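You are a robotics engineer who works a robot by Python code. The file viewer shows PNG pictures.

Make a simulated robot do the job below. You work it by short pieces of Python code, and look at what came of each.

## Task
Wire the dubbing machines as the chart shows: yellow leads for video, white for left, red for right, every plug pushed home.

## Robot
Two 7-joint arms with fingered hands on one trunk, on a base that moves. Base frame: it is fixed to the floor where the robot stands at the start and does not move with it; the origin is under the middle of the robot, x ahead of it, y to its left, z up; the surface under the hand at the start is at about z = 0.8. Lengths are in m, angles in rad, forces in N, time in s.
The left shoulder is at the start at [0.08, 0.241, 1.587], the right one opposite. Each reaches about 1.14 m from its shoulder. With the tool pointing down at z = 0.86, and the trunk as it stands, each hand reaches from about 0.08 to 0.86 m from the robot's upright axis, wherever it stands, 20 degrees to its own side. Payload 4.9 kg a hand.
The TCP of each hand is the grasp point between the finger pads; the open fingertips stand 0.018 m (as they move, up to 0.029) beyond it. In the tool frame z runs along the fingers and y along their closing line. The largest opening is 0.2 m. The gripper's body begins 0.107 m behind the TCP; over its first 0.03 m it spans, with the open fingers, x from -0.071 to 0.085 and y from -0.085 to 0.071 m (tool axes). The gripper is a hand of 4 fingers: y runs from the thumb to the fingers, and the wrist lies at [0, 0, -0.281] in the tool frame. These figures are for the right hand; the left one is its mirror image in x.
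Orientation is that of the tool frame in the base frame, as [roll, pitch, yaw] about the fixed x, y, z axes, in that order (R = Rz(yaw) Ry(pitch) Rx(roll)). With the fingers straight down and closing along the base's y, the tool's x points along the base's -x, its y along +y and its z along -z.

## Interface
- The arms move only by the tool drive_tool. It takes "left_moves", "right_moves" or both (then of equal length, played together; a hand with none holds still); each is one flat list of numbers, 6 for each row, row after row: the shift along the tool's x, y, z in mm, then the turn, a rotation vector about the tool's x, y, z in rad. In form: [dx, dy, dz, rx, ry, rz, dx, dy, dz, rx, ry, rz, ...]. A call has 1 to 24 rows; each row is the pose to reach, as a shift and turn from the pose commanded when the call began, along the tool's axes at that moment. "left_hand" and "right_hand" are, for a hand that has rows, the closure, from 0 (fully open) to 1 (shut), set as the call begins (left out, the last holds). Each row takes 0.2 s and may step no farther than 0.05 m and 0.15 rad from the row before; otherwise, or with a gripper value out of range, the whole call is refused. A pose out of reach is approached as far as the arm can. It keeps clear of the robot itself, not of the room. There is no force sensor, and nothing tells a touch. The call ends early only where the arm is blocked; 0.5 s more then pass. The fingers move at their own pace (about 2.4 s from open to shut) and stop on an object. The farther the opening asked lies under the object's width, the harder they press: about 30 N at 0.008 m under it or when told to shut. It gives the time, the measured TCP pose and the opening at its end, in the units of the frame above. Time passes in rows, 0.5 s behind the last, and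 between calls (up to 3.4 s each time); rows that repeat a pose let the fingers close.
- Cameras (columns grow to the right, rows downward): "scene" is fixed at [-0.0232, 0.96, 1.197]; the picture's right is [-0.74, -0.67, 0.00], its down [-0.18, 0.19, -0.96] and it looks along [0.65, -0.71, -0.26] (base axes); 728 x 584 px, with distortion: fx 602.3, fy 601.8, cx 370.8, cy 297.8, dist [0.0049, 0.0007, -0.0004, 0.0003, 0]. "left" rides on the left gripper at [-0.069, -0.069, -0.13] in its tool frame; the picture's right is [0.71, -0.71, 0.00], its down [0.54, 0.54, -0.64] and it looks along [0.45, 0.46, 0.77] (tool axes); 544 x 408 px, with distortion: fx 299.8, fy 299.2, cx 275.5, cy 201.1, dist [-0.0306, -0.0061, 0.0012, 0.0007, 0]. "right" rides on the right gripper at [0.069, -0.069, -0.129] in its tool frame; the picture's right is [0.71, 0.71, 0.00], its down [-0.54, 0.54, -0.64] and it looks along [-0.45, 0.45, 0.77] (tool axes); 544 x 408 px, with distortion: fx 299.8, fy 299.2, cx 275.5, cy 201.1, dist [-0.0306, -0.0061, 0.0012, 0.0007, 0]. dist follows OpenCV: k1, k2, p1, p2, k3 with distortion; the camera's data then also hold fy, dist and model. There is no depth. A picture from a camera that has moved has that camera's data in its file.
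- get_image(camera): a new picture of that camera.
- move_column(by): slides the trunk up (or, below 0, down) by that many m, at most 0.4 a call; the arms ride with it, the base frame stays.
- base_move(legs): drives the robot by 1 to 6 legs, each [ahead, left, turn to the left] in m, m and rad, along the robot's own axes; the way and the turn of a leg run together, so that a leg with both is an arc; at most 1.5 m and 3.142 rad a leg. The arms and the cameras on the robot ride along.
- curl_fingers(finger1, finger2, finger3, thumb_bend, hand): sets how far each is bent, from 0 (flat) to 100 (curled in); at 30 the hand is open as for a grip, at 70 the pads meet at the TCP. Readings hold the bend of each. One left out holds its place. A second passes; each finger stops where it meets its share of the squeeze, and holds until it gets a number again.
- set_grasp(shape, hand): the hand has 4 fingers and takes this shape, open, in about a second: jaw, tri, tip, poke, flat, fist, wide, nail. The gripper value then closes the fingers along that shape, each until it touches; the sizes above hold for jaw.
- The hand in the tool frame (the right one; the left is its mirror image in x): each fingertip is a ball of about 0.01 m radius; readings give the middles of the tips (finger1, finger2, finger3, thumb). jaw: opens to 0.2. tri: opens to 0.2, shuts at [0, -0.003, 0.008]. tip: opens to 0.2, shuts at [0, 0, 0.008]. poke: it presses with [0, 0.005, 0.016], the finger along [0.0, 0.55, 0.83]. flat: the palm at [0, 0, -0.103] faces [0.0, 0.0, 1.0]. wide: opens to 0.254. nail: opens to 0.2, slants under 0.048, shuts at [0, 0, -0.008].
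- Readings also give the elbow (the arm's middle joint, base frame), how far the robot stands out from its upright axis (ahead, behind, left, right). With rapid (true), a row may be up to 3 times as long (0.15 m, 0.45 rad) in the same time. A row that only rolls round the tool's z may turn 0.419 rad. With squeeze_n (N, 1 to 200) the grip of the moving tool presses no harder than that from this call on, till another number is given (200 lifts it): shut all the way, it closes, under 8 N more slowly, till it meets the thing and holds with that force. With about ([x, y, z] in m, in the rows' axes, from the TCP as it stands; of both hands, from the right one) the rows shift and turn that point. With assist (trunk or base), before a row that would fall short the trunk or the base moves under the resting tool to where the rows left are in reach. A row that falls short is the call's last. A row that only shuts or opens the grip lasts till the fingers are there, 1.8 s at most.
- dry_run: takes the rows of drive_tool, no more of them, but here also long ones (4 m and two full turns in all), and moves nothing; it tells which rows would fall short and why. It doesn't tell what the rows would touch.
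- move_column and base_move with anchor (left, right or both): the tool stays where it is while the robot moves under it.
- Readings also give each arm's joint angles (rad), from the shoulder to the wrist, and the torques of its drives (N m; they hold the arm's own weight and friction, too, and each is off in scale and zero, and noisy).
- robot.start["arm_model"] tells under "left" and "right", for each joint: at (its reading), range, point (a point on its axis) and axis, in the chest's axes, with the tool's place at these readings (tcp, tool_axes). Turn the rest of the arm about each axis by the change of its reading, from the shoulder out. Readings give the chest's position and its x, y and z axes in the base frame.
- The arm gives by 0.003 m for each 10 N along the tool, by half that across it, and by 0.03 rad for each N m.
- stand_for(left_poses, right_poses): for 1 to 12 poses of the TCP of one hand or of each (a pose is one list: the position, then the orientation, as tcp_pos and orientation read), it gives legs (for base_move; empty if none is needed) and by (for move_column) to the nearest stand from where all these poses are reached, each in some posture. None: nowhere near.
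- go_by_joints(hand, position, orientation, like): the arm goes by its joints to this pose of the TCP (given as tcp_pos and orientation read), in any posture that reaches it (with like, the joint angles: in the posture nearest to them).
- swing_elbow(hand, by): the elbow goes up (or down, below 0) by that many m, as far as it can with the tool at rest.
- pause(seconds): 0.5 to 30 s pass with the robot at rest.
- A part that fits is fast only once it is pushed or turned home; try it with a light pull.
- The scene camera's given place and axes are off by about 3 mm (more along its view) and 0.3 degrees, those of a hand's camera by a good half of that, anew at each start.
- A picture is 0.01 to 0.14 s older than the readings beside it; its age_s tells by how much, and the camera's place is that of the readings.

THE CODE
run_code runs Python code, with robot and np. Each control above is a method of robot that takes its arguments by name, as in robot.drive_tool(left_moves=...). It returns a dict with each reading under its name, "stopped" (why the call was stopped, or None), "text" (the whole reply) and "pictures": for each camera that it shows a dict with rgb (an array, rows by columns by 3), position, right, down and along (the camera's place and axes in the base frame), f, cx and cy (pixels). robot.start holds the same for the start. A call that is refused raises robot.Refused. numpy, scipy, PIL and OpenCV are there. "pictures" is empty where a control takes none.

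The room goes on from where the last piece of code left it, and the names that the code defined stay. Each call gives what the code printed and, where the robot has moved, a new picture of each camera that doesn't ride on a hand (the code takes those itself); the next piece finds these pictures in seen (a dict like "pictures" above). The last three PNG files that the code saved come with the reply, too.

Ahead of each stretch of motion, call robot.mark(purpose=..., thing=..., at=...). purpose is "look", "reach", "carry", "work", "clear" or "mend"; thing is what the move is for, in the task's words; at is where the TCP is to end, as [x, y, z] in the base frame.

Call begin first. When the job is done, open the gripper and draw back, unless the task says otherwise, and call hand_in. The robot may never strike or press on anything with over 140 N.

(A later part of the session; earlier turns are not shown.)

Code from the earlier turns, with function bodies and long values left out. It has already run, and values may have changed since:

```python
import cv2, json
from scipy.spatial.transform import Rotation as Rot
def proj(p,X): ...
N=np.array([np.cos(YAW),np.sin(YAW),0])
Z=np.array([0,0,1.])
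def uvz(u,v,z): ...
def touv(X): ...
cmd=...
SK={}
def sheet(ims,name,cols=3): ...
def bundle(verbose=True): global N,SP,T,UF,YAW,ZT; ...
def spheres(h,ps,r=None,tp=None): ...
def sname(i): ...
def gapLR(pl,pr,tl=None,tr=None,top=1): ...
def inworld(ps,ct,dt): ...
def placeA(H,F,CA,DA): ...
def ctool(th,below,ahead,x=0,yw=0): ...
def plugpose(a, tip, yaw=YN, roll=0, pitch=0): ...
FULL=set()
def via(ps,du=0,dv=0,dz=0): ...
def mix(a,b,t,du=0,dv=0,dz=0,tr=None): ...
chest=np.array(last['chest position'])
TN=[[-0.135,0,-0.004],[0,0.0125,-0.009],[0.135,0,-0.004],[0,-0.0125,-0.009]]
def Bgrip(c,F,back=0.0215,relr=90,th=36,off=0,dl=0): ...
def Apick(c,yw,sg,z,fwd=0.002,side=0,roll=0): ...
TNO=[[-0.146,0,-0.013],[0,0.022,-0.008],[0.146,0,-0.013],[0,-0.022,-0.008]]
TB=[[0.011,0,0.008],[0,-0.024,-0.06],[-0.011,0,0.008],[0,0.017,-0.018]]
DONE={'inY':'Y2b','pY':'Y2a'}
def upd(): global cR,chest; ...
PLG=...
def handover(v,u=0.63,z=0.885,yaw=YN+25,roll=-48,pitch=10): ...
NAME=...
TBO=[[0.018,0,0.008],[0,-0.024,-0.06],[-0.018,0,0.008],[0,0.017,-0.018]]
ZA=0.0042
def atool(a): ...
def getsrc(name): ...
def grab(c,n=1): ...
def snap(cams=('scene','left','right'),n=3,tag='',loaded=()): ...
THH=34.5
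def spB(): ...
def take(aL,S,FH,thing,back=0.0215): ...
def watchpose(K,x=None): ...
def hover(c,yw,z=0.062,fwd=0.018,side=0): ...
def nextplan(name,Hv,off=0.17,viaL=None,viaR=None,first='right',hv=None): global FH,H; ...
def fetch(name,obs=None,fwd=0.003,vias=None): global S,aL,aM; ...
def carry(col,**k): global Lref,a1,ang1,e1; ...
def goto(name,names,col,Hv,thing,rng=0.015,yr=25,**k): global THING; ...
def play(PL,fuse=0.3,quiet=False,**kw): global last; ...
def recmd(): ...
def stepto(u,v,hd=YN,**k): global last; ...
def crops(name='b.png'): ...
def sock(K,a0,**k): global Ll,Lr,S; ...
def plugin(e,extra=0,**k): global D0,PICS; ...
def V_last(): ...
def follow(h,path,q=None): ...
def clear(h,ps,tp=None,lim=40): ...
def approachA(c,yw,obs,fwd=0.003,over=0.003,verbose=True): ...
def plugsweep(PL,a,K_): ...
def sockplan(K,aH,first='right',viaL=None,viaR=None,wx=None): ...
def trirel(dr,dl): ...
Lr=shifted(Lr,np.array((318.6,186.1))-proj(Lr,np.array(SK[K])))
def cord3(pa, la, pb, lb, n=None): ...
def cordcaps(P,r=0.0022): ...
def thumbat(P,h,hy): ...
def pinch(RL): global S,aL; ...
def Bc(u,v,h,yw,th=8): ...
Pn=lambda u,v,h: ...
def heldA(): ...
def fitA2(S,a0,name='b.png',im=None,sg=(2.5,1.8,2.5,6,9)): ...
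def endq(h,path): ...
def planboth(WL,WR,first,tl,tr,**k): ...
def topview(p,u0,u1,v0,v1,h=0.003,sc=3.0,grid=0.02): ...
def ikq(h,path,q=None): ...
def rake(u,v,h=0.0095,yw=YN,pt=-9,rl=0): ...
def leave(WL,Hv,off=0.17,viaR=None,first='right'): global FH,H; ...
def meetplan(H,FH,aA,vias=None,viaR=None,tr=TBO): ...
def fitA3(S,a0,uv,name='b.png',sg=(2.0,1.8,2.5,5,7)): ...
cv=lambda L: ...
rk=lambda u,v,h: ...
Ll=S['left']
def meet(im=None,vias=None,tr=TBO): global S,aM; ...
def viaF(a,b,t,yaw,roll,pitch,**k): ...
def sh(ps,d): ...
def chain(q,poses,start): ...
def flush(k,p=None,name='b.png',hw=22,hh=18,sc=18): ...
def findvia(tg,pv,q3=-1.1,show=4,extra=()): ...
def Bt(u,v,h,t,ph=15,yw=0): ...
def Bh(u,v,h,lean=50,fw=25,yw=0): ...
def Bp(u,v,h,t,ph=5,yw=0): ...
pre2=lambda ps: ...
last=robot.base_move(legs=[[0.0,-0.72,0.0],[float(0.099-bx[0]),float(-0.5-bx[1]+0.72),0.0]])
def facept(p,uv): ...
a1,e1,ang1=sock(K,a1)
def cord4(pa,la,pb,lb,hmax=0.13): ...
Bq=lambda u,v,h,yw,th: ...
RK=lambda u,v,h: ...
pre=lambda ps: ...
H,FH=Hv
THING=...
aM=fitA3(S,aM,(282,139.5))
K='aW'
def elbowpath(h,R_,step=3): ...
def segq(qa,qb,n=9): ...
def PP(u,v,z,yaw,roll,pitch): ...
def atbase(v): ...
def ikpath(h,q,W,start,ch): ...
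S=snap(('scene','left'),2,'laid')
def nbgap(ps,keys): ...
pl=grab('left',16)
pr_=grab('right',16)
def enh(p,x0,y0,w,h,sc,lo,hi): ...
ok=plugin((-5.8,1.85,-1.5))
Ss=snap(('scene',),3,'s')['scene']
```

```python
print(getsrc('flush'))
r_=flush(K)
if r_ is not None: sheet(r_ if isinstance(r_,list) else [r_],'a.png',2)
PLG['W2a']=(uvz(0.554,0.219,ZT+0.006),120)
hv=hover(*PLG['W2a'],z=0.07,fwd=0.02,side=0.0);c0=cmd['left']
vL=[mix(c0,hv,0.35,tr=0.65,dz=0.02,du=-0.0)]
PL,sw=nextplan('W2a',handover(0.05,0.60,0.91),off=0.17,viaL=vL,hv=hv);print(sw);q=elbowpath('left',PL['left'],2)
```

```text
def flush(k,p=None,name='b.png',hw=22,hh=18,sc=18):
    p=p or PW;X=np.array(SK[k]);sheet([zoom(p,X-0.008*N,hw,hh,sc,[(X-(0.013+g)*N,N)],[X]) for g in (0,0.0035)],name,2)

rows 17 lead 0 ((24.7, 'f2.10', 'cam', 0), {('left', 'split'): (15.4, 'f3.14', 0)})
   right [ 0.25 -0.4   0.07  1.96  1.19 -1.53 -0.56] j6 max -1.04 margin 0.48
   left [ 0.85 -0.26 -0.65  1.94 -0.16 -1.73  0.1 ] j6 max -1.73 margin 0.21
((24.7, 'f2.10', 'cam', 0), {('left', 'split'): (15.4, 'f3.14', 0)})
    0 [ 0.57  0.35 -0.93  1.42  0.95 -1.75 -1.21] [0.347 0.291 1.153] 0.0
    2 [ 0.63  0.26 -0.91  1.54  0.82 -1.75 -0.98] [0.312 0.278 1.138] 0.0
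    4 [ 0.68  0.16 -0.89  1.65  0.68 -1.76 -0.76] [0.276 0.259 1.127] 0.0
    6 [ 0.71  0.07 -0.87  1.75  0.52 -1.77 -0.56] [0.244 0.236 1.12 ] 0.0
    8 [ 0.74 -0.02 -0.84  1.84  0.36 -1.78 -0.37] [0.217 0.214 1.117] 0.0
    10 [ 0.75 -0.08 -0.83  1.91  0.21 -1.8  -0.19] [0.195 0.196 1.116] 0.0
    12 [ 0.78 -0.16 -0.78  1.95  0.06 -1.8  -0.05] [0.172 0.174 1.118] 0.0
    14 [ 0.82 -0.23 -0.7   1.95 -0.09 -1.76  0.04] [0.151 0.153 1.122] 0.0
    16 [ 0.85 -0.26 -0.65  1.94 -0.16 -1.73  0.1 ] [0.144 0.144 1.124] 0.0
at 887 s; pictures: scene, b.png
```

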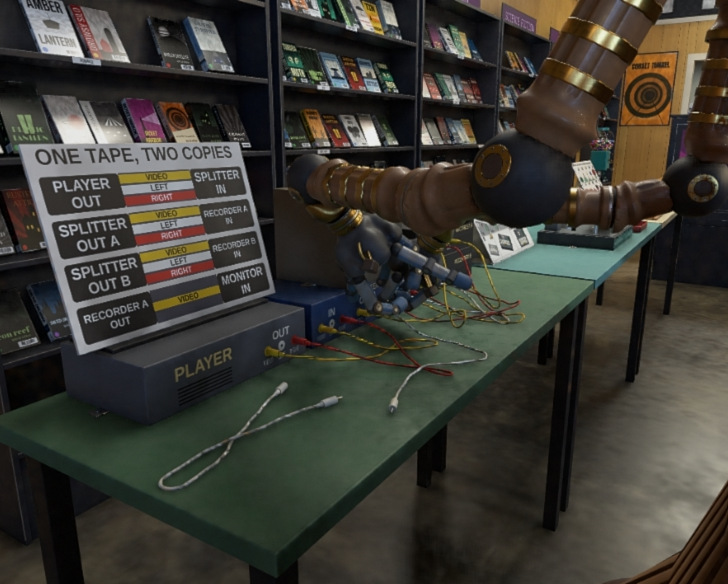

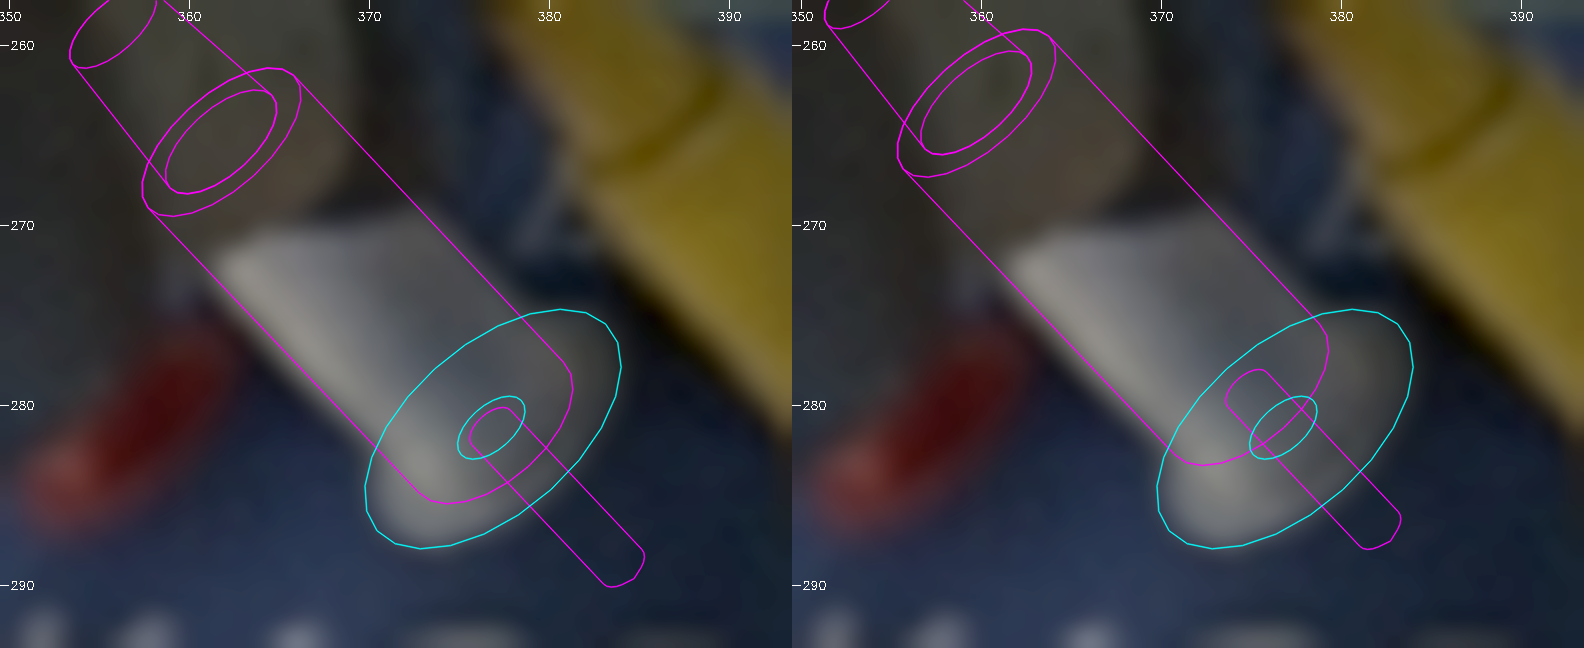

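```python
FULL.add(K);DONE[K]='W2b'
goto('W2a',['W2a'],'W',handover(0.05,0.60,0.91),'white plug for Recorder A IN',off=0.17,viaL=vL,hv=hv)
print(np.round(last['left_joint angles'],2))
```

```text
rows 17 lead 0 ((24.7, 'f2.10', 'cam', 0), {('left', 'split'): (15.4, 'f3.14', 0)})
   right [ 0.25 -0.4   0.07  1.96  1.19 -1.53 -0.56] j6 max -1.04 margin 0.48
   left [ 0.85 -0.26 -0.65  1.94 -0.16 -1.73  0.1 ] j6 max -1.73 margin 0.21
right t 887.9 [68.0, 100.0, 67.0, 84.0] [[16.0, 1.3, 8.3], [-0.4, -23.6, -60.7], [-17.2, 1.9, 8.3], [0.2, 17.4, -19.3]]
no sockets
W2a coarse [0.5569 0.2239 0.8046] 122 0.90 fine [0.5557 0.2246 0.8046] 123.0 q 0.98 seen 1.00
[ 0.85 -0.26 -0.64  1.94 -0.16 -1.73  0.1 ]
at 893 s; pictures: scene, a.png
```

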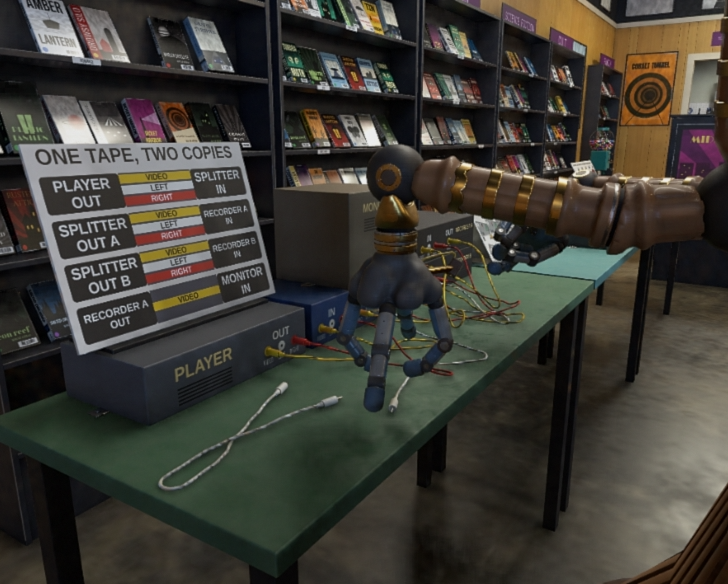

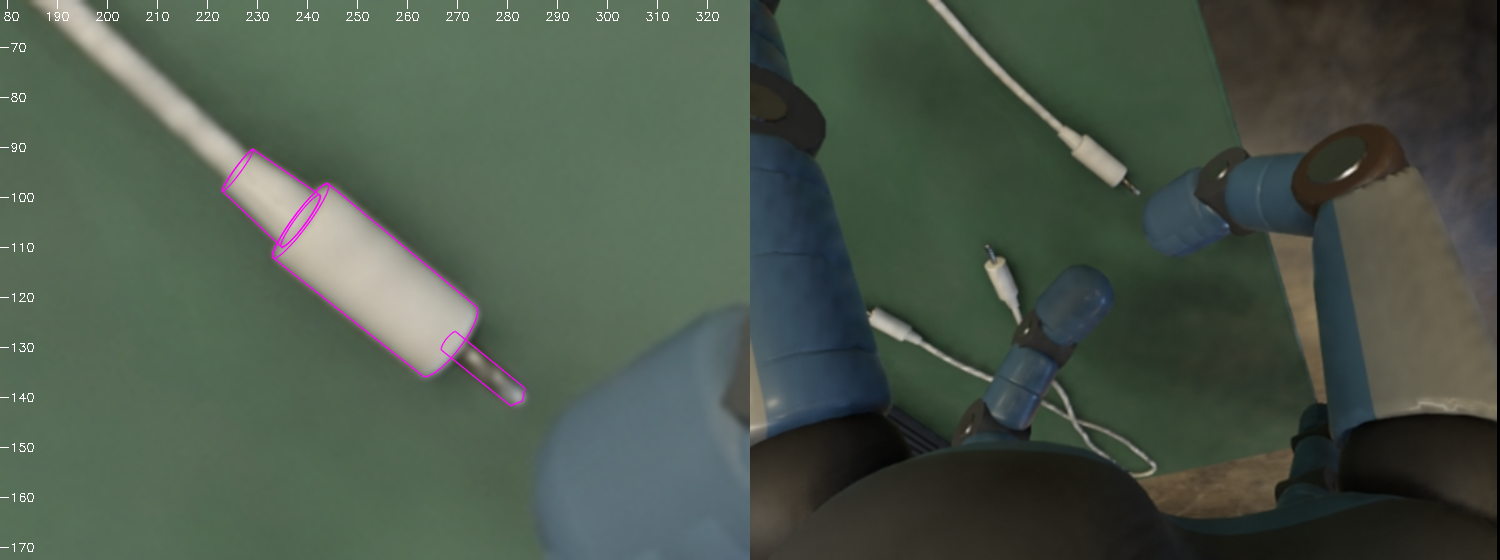

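```python
g_=via(Apick(*PLG['W2a'],1,ZA,0.003),dz=0.021);aa=np.array([-4,-1.5,-2.5,0,0.]);a_=placeA(H,FH,*atool(aa))
q0,_=ikq('left',[g_])
for nm,vs in [('default',[mix(g_,a_,0.42,dz=0.022,tr=0.25)]),('half',[mix(g_,a_,0.45,dz=0.022,tr=0.45)])]:
    q,s=ikpath('left',q0,vs+[a_],g_,chest);print(nm,np.round(q,2),s)
print(clear('left',a_,TN,60),clear('right',Bgrip(H,FH,relr=100,th=THH,off=0.0),TBO,80))
```

```text
default [ 0.43 -0.35 -0.29  1.92  0.7  -1.26 -1.5 ] n16 E0 j6[-1.61 -1.22] j2[-0.42 -0.27] j7[-1.50 0.14] j1max 0.84
half [ 0.44 -0.35 -0.3   1.92  0.7  -1.26 -1.5 ] n16 E0 j6[-1.60 -1.25] j2[-0.44 -0.28] j7[-1.50 0.12] j1max 0.84
{} {'table': (70.9, 'f3.4')}
at 893 s; pictures: none, as the robot has not moved
```

```python
ok=fetch('W2a',None,0.002);print(ok,np.round(last['left_joint angles'],2))
```

```text
end clear {'table': (-5.6, 'f2.14')}
left t 894.0 pinch uvz [0.5537 0.2257 0.7935] err mm [-0.4 -0.6  1.4] q [ 0.85 -0.25 -0.65  1.78 -0.15 -1.57  0.19]
tip heights mm f2 10.5 th 11.2
spacing 25.5 t 896.2 [14.0, 75.0, 16.0, 63.0] [[-132.6, 0.3, -3.7], [-0.1, 11.9, -10.1], [131.2, -0.7, -2.2], [-0.3, -13.6, -9.4]]
edge fit [-2.1 -2.4 -1.6 -1.2 -2.6] scores [126] off [] alts [125, 123, 120]
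rows 16 lead 2 ((15.7, 'f1.14', 'th.4', 11), {})
   left [ 0.47 -0.33 -0.32  1.91  0.7  -1.33 -1.52] j6 max -1.28 margin 0.39
   right [ 0.18 -0.33 -0.17  1.77  1.12 -1.22 -0.54] j6 max -1.22 margin 0.48
t 901.1 [26.0, 74.0, 26.0, 63.0] [[-115.2, -0.7, 6.0], [0.4, 11.8, -8.6], [115.8, 0.8, 5.6], [0.0, -13.0, -8.7]]
edge fit [-2.9 -2.3 -1.3 -0.3 -1.4] scores [62] off [] alts [61, 60, 60]
rear px [276.9 147. ]
True [ 0.06 -0.32 -0.03  1.93  0.76 -1.23 -1.4 ]
at 901 s; pictures: scene, a.png, b.png
```

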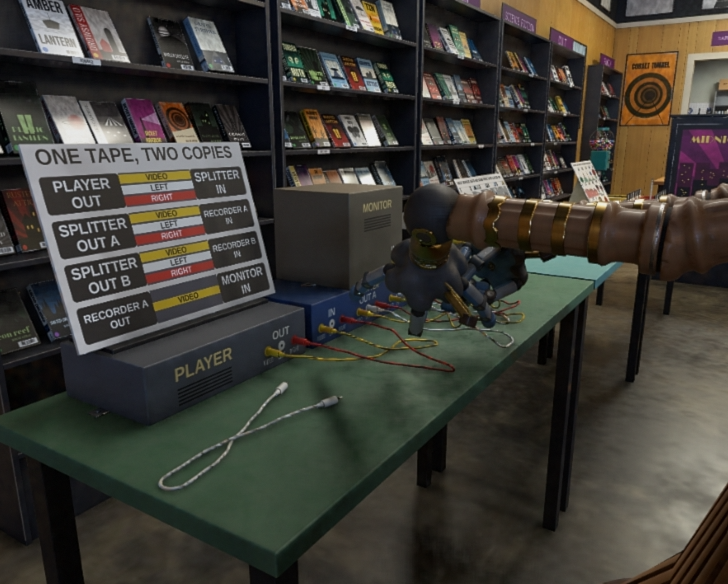

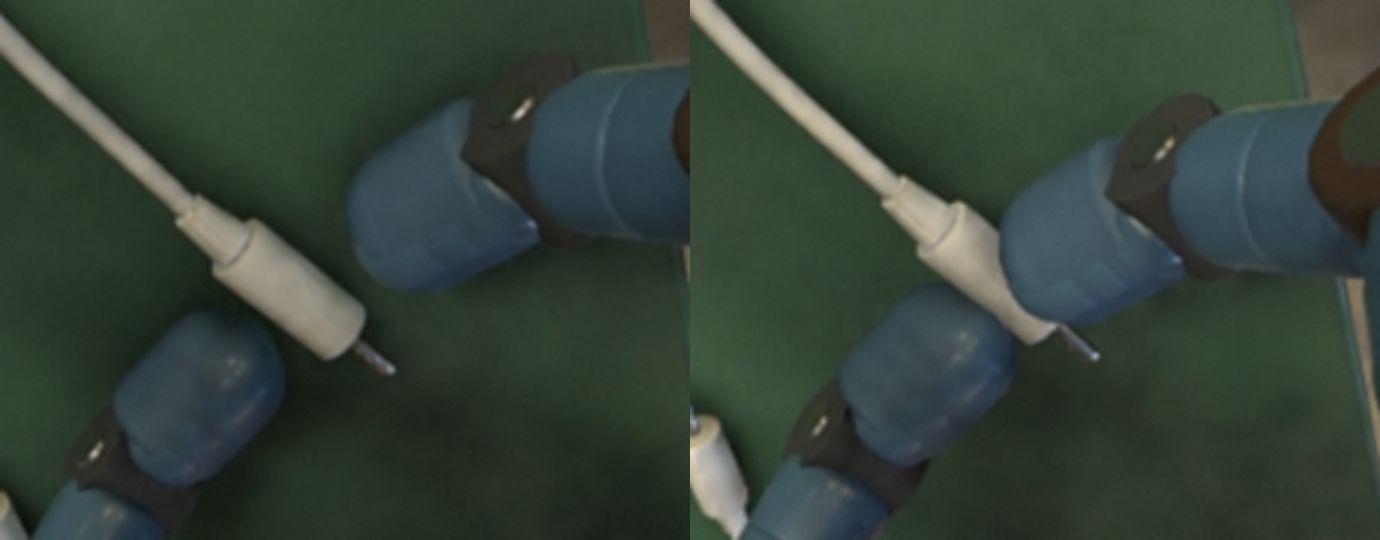

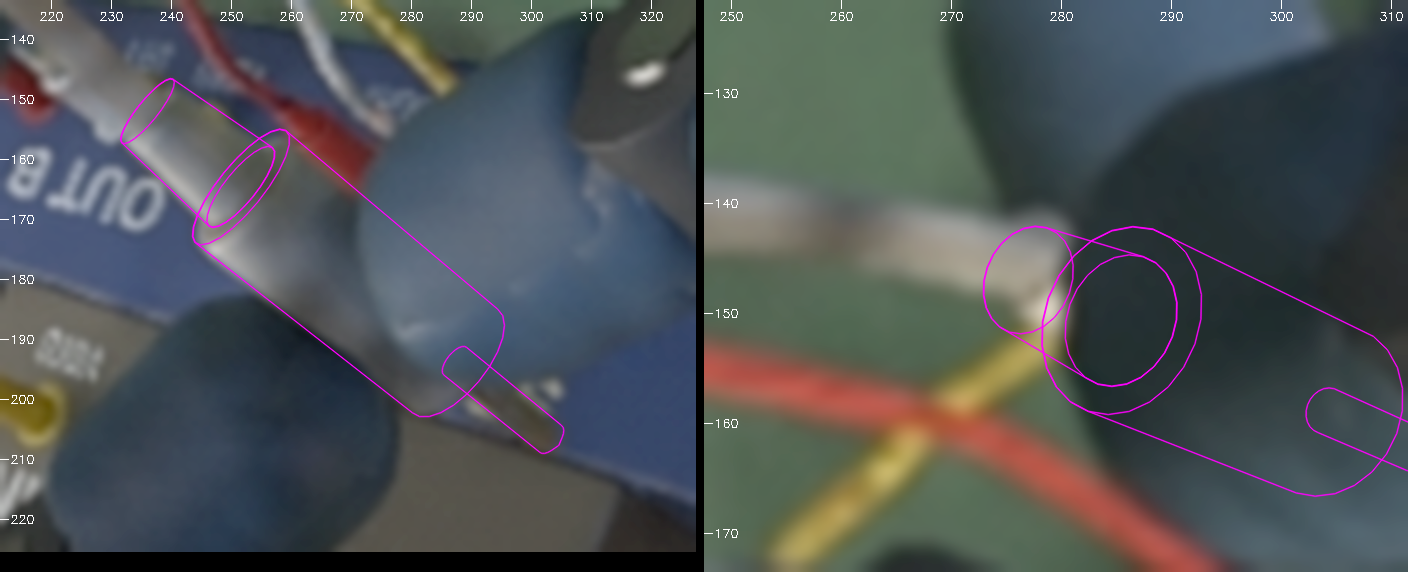

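```python
aM=fitA3(S,aM,(277.4,145.8));print(aM)
K='RAW';aH=take(aM,S,FH,THING,0.0218);print(aH)
Ss=snap(('scene',),3,'s')['scene'];sheet([cv2.resize(Ss['rgb'][200:400,330:560],None,fx=5,fy=5,interpolation=cv2.INTER_CUBIC)],'c.png')
print(np.round(last['left_joint angles'],2),np.round(last['right_joint angles'],2))
```

```text
edge fit [-3.  -2.1 -1.1  0.7  0.6] scores [62] off [] alts [30, 30, 30, 27]
rear px [277.2 146. ]
[-2.9967 -2.1385 -1.0535  0.7248  0.5698]
3 [(4.7, 'f2.13', 'th.14'), (5.2, 'th.14', 'f1.14'), (6.9, 'f2.14', 'f1.14')]
right t 903.4 [70.0, 100.0, 70.0, 84.0] [[10.6, -0.6, 8.2], [-0.4, -23.6, -60.7], [-9.9, 0.5, 8.5], [0.0, 16.8, -18.6]]
B spacing 20.5
B spacing 20.5
edge fit [38.5 -2.9 22.3  0.2 -0.2] scores [31, 87] off [[-1.6, -0.2]] alts [111, 109, 108, 108, 102]
[38.4966 -2.8681 22.2844  0.2201 -0.206 ]
[ 0.08 -0.32  0.05  2.    0.79 -1.34 -1.43] [ 0.18 -0.33 -0.24  1.74  1.11 -1.09 -0.5 ]
at 906 s; pictures: scene, b.png, a.png, c.png
```

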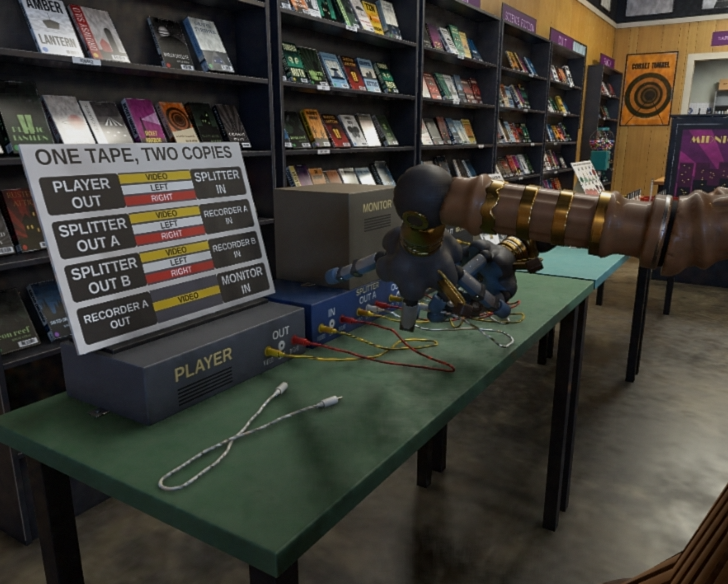

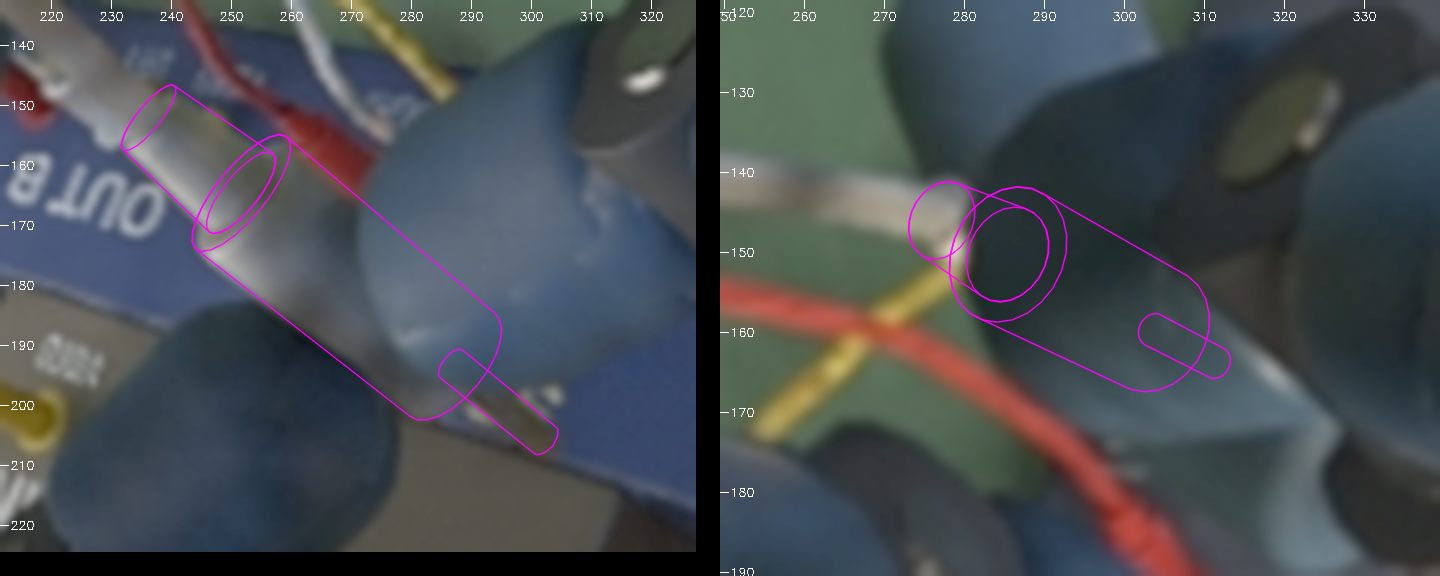

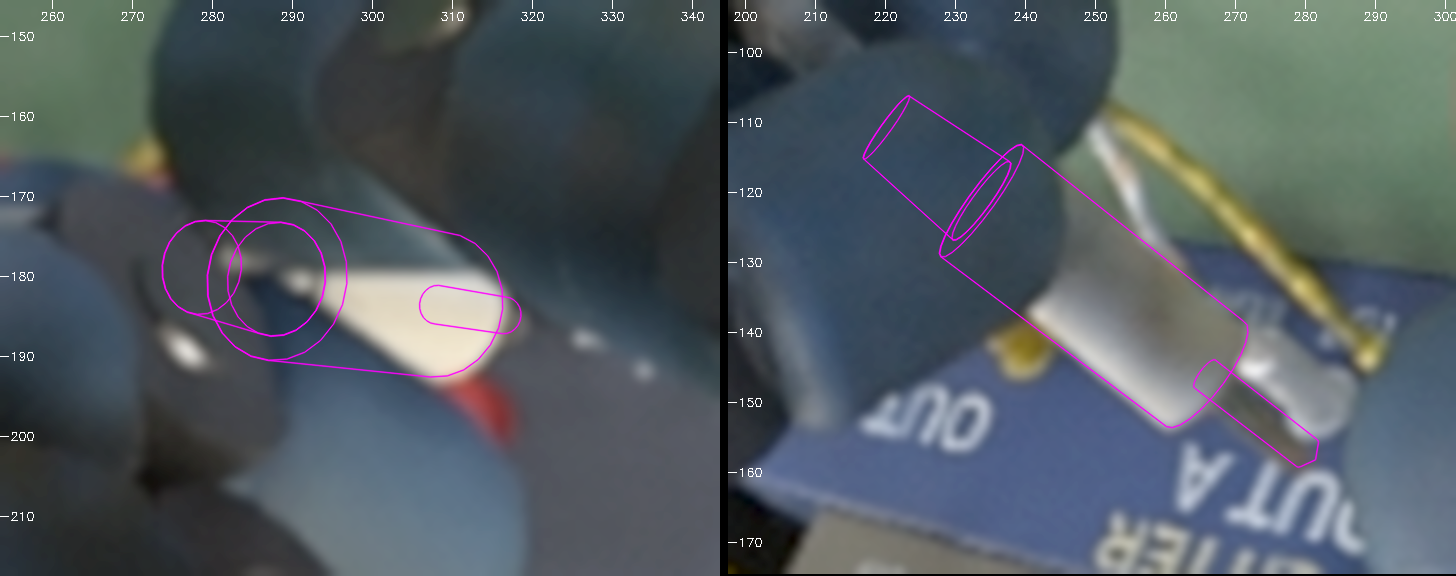

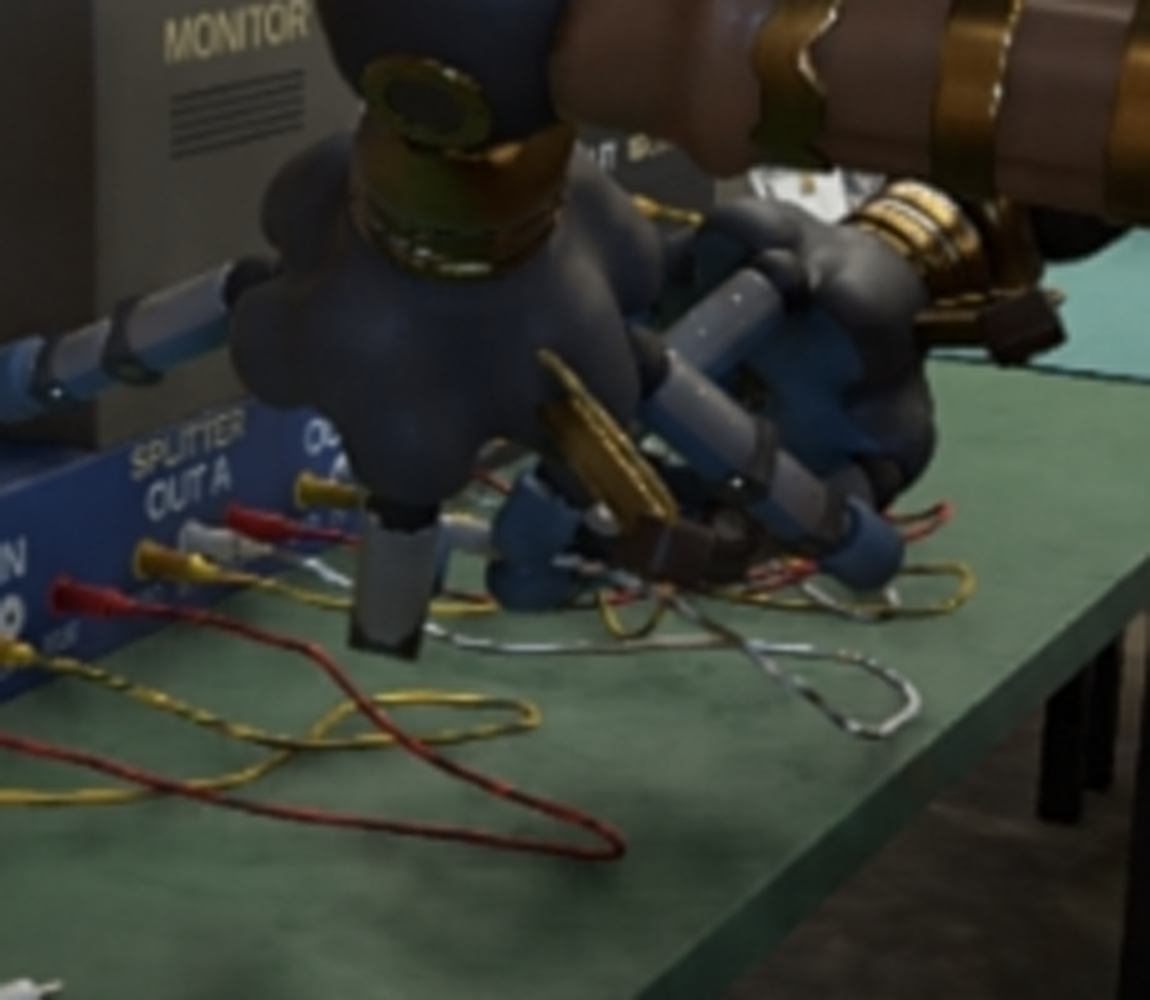

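```python
upd();X=np.array(SK[K]);cR_,cL_=cmd['right'],cmd['left']
far=plugpose(aH,X-0.06*N+0.026*Z)
r1=(cR_[0]+uvz(0.0,-0.03,0.10),mix(cR_,far,0,tr=0.45)[1]);wA=watchpose(K);l1=(cL_[0]+uvz(-0.015,0.04,0.095),mix(cL_,wA,0,tr=0.4)[1])
PL,sw=planboth([l1],[r1],'left',TNO,TB,gap=18);print(sw)
def lowest(h,ps,t):
    Xs,rad=spheres(h,ps,None,t);j=(Xs[:,2]-rad).argmin();return np.round(touv(Xs[j]),3),round(float(Xs[j,2]-rad[j]),3),round(float(((Xs@N)+rad).max()),3)
print(lowest('left',l1,TNO),lowest('right',r1,TB))
def plugapL(ps):
    Xs,rad=spheres('left',ps,None,TNO);w=(1e9,)
    for k in FULL:
        s=np.array(SK[k]);t=np.clip((s-Xs)@N,0,0.08);dd=np.linalg.norm(Xs-(s-t[:,None]*N),axis=1)-rad-np.where(t<0.027,0.006,0.003);j=int(dd.argmin())
        if dd[j]*1e3<w[0]: w=(round(float(dd[j])*1e3,1),k,sname(j))
    return w
print(plugapL(wA),clear('left',wA,TNO,40))
for bv in(-0.26,-0.30):
    ch=atbase(bv);dv=bv+0.02;q0,_=ikq('left',PL['left']);q,s=ikpath('left',q0,[wA],via(l1,dv=dv),ch);print(bv,np.round(q,2),s)
    q0,_=ikq('right',PL['right']);q,s=ikpath('right',q0,[far,plugpose(aH,X-0.005*N)],via(r1,dv=dv),ch);print(bv,np.round(q,2),s)
```

```text
rows 5 lead 0 ((37.0, 'f2.14', 'f1.11', 0), {})
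   left [ 0.08 -0.1   0.14  2.08  0.8  -1.94 -1.34] j6 max -1.48 margin 0.07
   right [ 0.2  -0.44 -0.42  2.21  0.33 -1.14  0.01] j6 max -1.07 margin 0.36
((37.0, 'f2.14', 'f1.11', 0), {})
(array([0.575, 0.171, 1.013]), 1.001, 0.739) (array([ 0.586, -0.002,  0.995]), 0.984, 0.597)
(72.0, 'RAY', 'f3.14') {'mon': (35.4, 'f3.10'), 'rec': (28.7, 'f3.14')}
-0.26 [ 0.12  0.33 -0.41  1.53  0.86 -1.97 -1.18] n6 E0 j6[-1.99 -1.96] j2[-0.05 0.33] j7[-1.32 -1.18] j1max 0.28
-0.26 [ 0.24 -0.09 -0.42  1.83 -0.16 -1.09  0.19] n9 E0 j6[-1.19 -1.09] j2[-0.44 -0.09] j7[-0.02 0.19] j1max 0.25
-0.3 [ 0.43  0.37 -0.73  1.55  0.98 -1.94 -1.17] n5 E0 j6[-1.99 -1.94] j2[-0.03 0.37] j7[-1.33 -1.17] j1max 0.69
-0.3 [ 0.23 -0.07 -0.51  1.8  -0.22 -1.1   0.3 ] n8 E0 j6[-1.17 -1.10] j2[-0.43 -0.07] j7[0.02 0.30] j1max 0.24
at 906 s; pictures: scene
```

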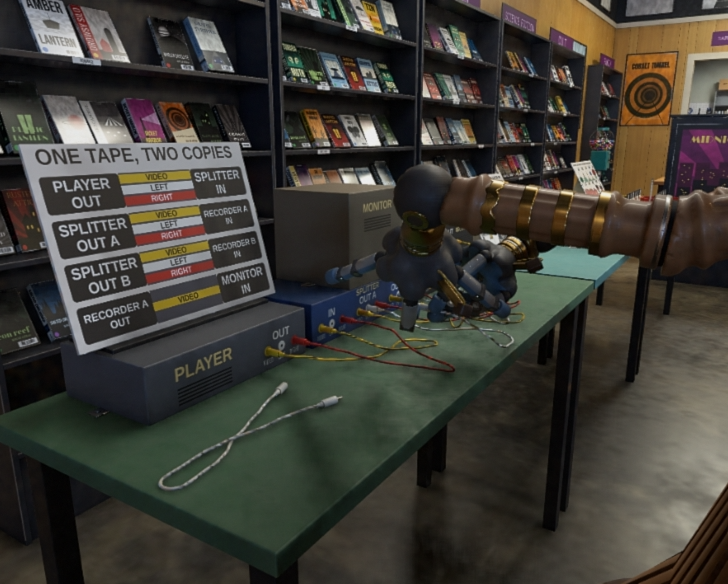

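```python
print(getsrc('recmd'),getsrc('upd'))
robot.mark(purpose='carry',thing='white plug, to '+NAME[K],at=[float(x) for x in plugpose(aH,X-0.005*N)[0]])
last=robot.move_column(by=0.09);recmd()
print(lowest('left',cmd['left'],TNO),lowest('right',cmd['right'],TB))
stepto(0.099,-0.30);upd();print(last['stopped'],spB())
PL,sw=sockplan(K,aH);print(sw,min(plugapL(p) for p in PL['left']));q=elbowpath('left',PL['left'],3)
```

```text
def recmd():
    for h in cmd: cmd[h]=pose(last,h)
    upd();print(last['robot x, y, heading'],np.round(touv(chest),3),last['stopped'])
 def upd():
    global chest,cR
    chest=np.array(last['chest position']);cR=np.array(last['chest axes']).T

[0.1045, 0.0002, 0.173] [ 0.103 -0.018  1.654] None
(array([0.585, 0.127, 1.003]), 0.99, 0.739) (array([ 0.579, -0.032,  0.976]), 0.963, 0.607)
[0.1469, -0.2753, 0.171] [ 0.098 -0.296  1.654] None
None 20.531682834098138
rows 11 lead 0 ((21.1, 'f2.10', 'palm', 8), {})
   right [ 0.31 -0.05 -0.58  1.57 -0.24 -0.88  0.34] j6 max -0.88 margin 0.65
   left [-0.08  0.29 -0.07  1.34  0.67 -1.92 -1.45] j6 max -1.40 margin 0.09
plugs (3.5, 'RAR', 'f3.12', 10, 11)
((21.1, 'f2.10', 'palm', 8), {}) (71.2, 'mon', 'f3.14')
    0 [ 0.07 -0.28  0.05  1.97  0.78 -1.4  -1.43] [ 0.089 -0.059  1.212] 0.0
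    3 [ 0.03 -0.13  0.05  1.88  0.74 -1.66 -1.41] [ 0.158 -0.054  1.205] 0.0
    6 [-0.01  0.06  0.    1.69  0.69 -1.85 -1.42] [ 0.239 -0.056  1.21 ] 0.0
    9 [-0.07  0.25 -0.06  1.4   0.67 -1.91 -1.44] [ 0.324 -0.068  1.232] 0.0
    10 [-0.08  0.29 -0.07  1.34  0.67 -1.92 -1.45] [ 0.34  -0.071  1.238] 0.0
at 910 s; pictures: scene
```

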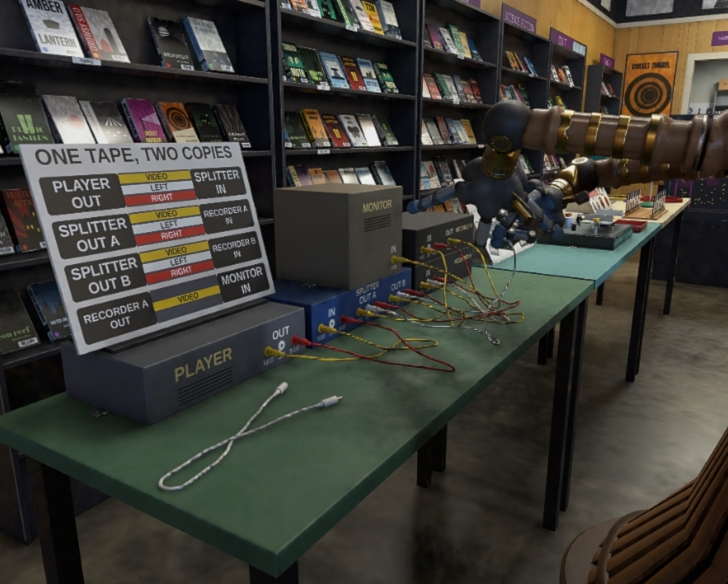

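```python
S=snap(('left','right'),3,'pre0')
ims=[]
for c in('left','right'):
    im=np.ascontiguousarray((255*(cv2.resize(S[c]['rgb'],None,fx=2,fy=2,interpolation=cv2.INTER_CUBIC)/255.)**0.7).astype(np.uint8))
    for t in np.arange(0,0.13,0.02):
        q=proj(S[c],X-t*N)
        if np.isfinite(q).all(): cv2.circle(im,tuple(np.round(q*2+.5).astype(int)),2,(255,0,255),-1)
    ims.append(im)
sheet([ims[0]],'a.png');sheet([cv2.resize(seen['scene']['rgb'][215:360,380:540],None,fx=7,fy=7,interpolation=cv2.INTER_CUBIC)],'b.png')
```

```text
at 910 s; pictures: a.png, b.png
```

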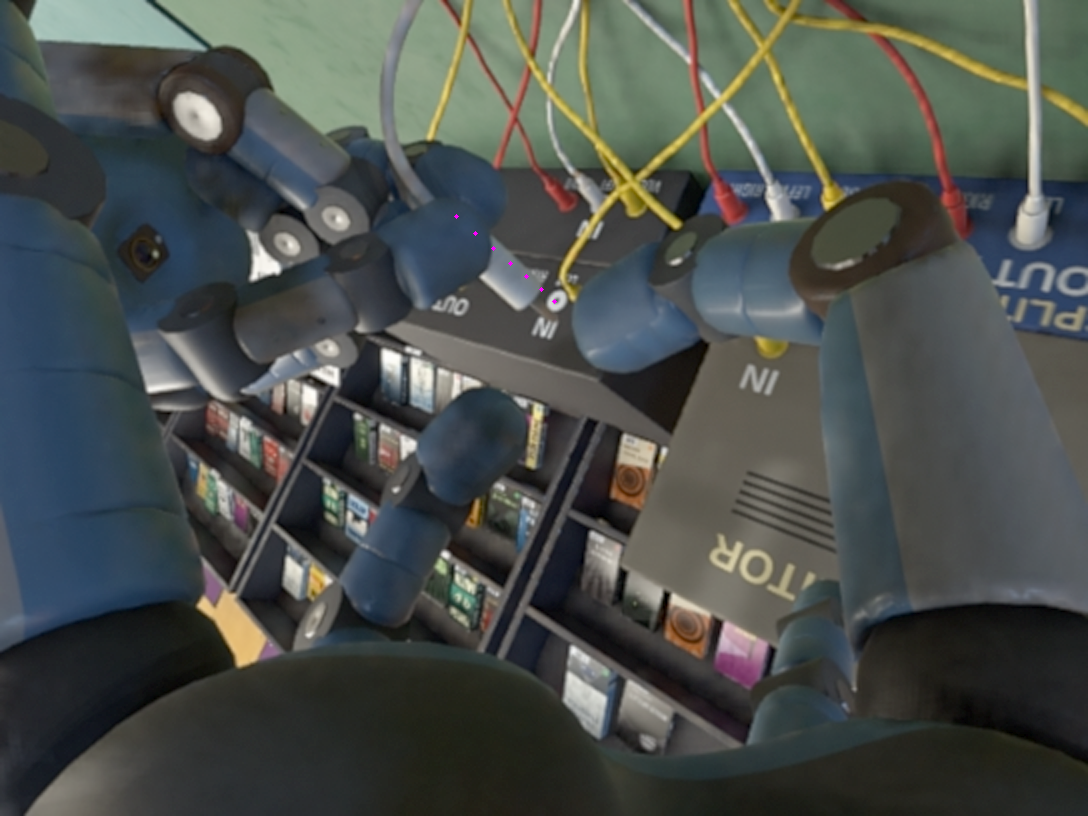

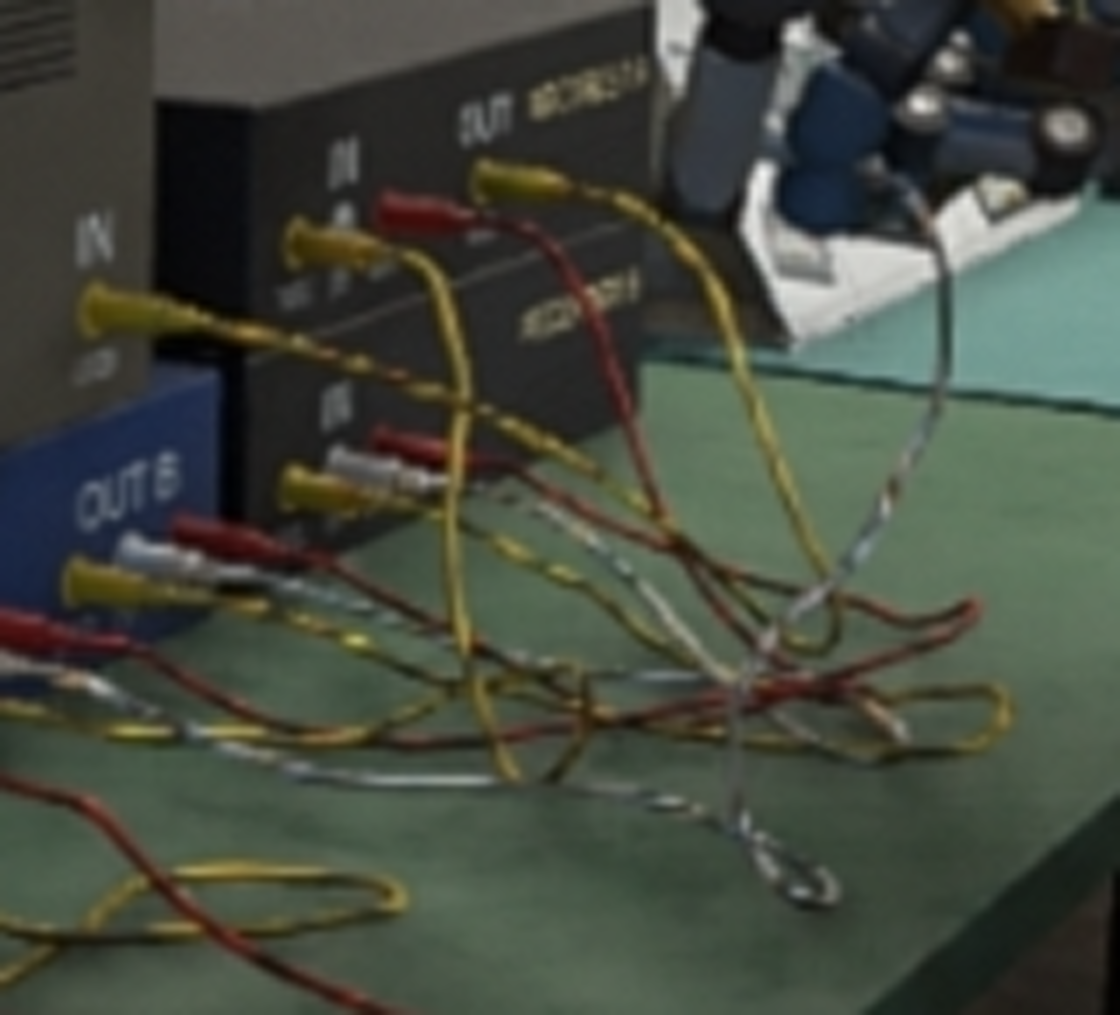

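```python
ok=carry('white')
if ok: crops()
print(np.round(last['left_joint angles'],2))
```

```text
rows 11 lead 0 ((21.1, 'f2.10', 'palm', 8), {})
   right [ 0.31 -0.05 -0.58  1.57 -0.24 -0.88  0.34] j6 max -0.88 margin 0.65
   left [-0.08  0.29 -0.07  1.34  0.67 -1.92 -1.45] j6 max -1.40 margin 0.09
plugs (3.5, 'RAR', 'f3.12', 10, 11)
B spacing 20.5
left lock mm [-1.2 -1.5  0.5] mrad [-1.2 -0.2 -2.8] [('RAW', [-0.3, -0.0])]
no sockets
edge fit [33.6 -2.7 21.4  0.  -1.3] scores [20, 52] off [[-0.7, -0.3]] alts [58, 56, 51]
pin tip - socket [-6.5 -3.6  4.8] (shift [-0.3 -0.1  0.1] ) yaw, pitch [-1.3  4.8]
socket px [322.3 182.7] [380.7 280.7] tip px [317.6 190.7] [372.7 280.2]
[-0.09  0.27 -0.06  1.39  0.67 -1.93 -1.44]
at 912 s; pictures: scene, o.png, b.png
```

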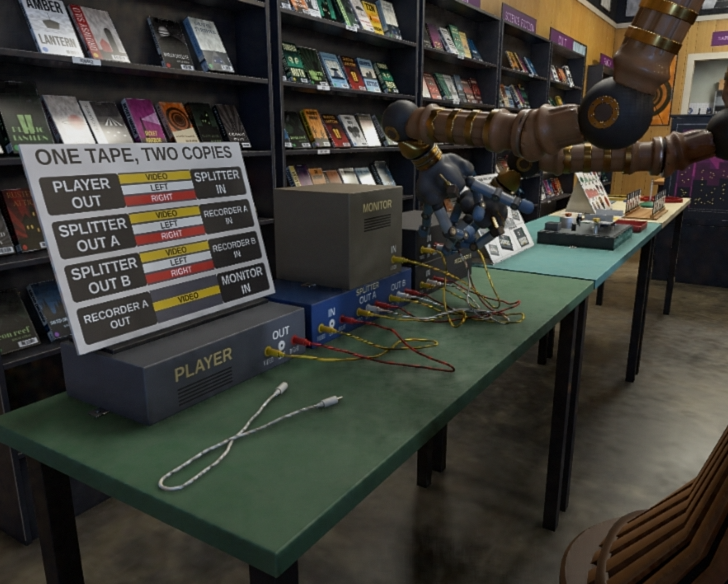

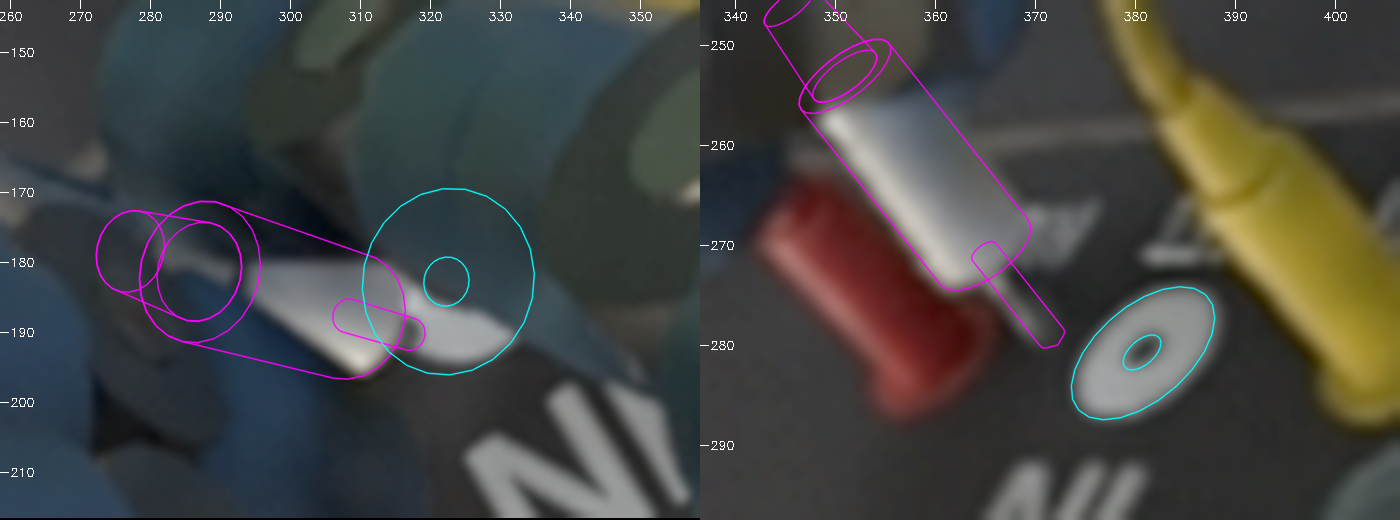

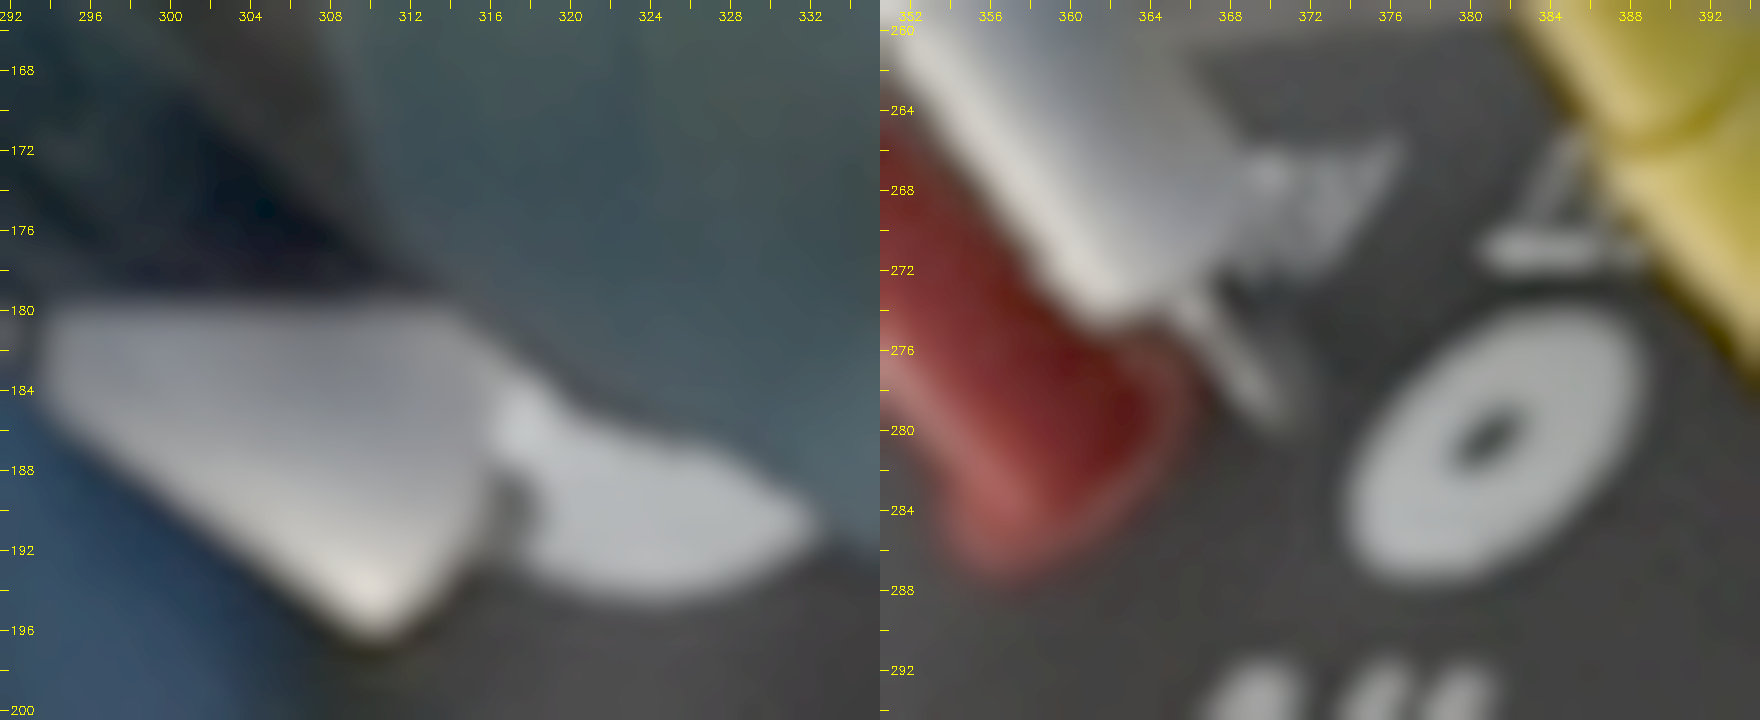

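```python
aH=a1.copy();c,d=inworld(cmd['right'],*ctool(*aH));tip=c+0.027*d
pr=Lr['hp']['right'];c2,d2=inworld(pr,*ctool(*aH));print(touv(d),touv(d2))
ax=np.cross(d2,N);Rc=Rot.from_rotvec(ax/np.linalg.norm(ax)*np.arcsin(np.linalg.norm(ax))).as_matrix()
sh=uvz(0.001,0.0036+0.0003,-0.0048-0.0003)
tg=(tip+sh+Rc@(cmd['right'][0]-tip),Rc@cmd['right'][1])
print(gapLR(cmd['left'],tg,TNO,TB),nbgap(tg,['RAY','RAR']))
robot.mark(purpose='carry',thing='white plug, lined up with '+NAME[K],at=[float(x) for x in tg[0]])
play({'right':[mix(cmd['right'],tg,0.55),tg]},fuse=0,quiet=True)
a1,e1,ang1=sock(K,aH);Lref=Ll;crops()
```

```text
[ 0.9962 -0.0206  0.0851] [ 0.9962 -0.023   0.0838]
[(24.4, 'f2.13', 'cam')] [('RAY', -1.8, 'f1.11'), ('RAR', 0.3, 'f3.11')]
left lock mm [-0.9 -1.5  0.8] mrad [-1.4 -0.7 -2.5] [('RAW', [-0.3, 0.0])]
no sockets
edge fit [34.  -2.5 21.2  0.1 -2. ] scores [14, 52] off [[0.4, 0.1]] alts [59, 58, 58]
pin tip - socket [-5.   0.5 -0.9] (shift [ 0.1  0.1 -0.1] ) yaw, pitch [-0.4 -0.2]
socket px [320.3 192.4] [380.3 280.3] tip px [317. 190.] [378.  276.6]
at 913 s; pictures: scene, o.png, b.png
```

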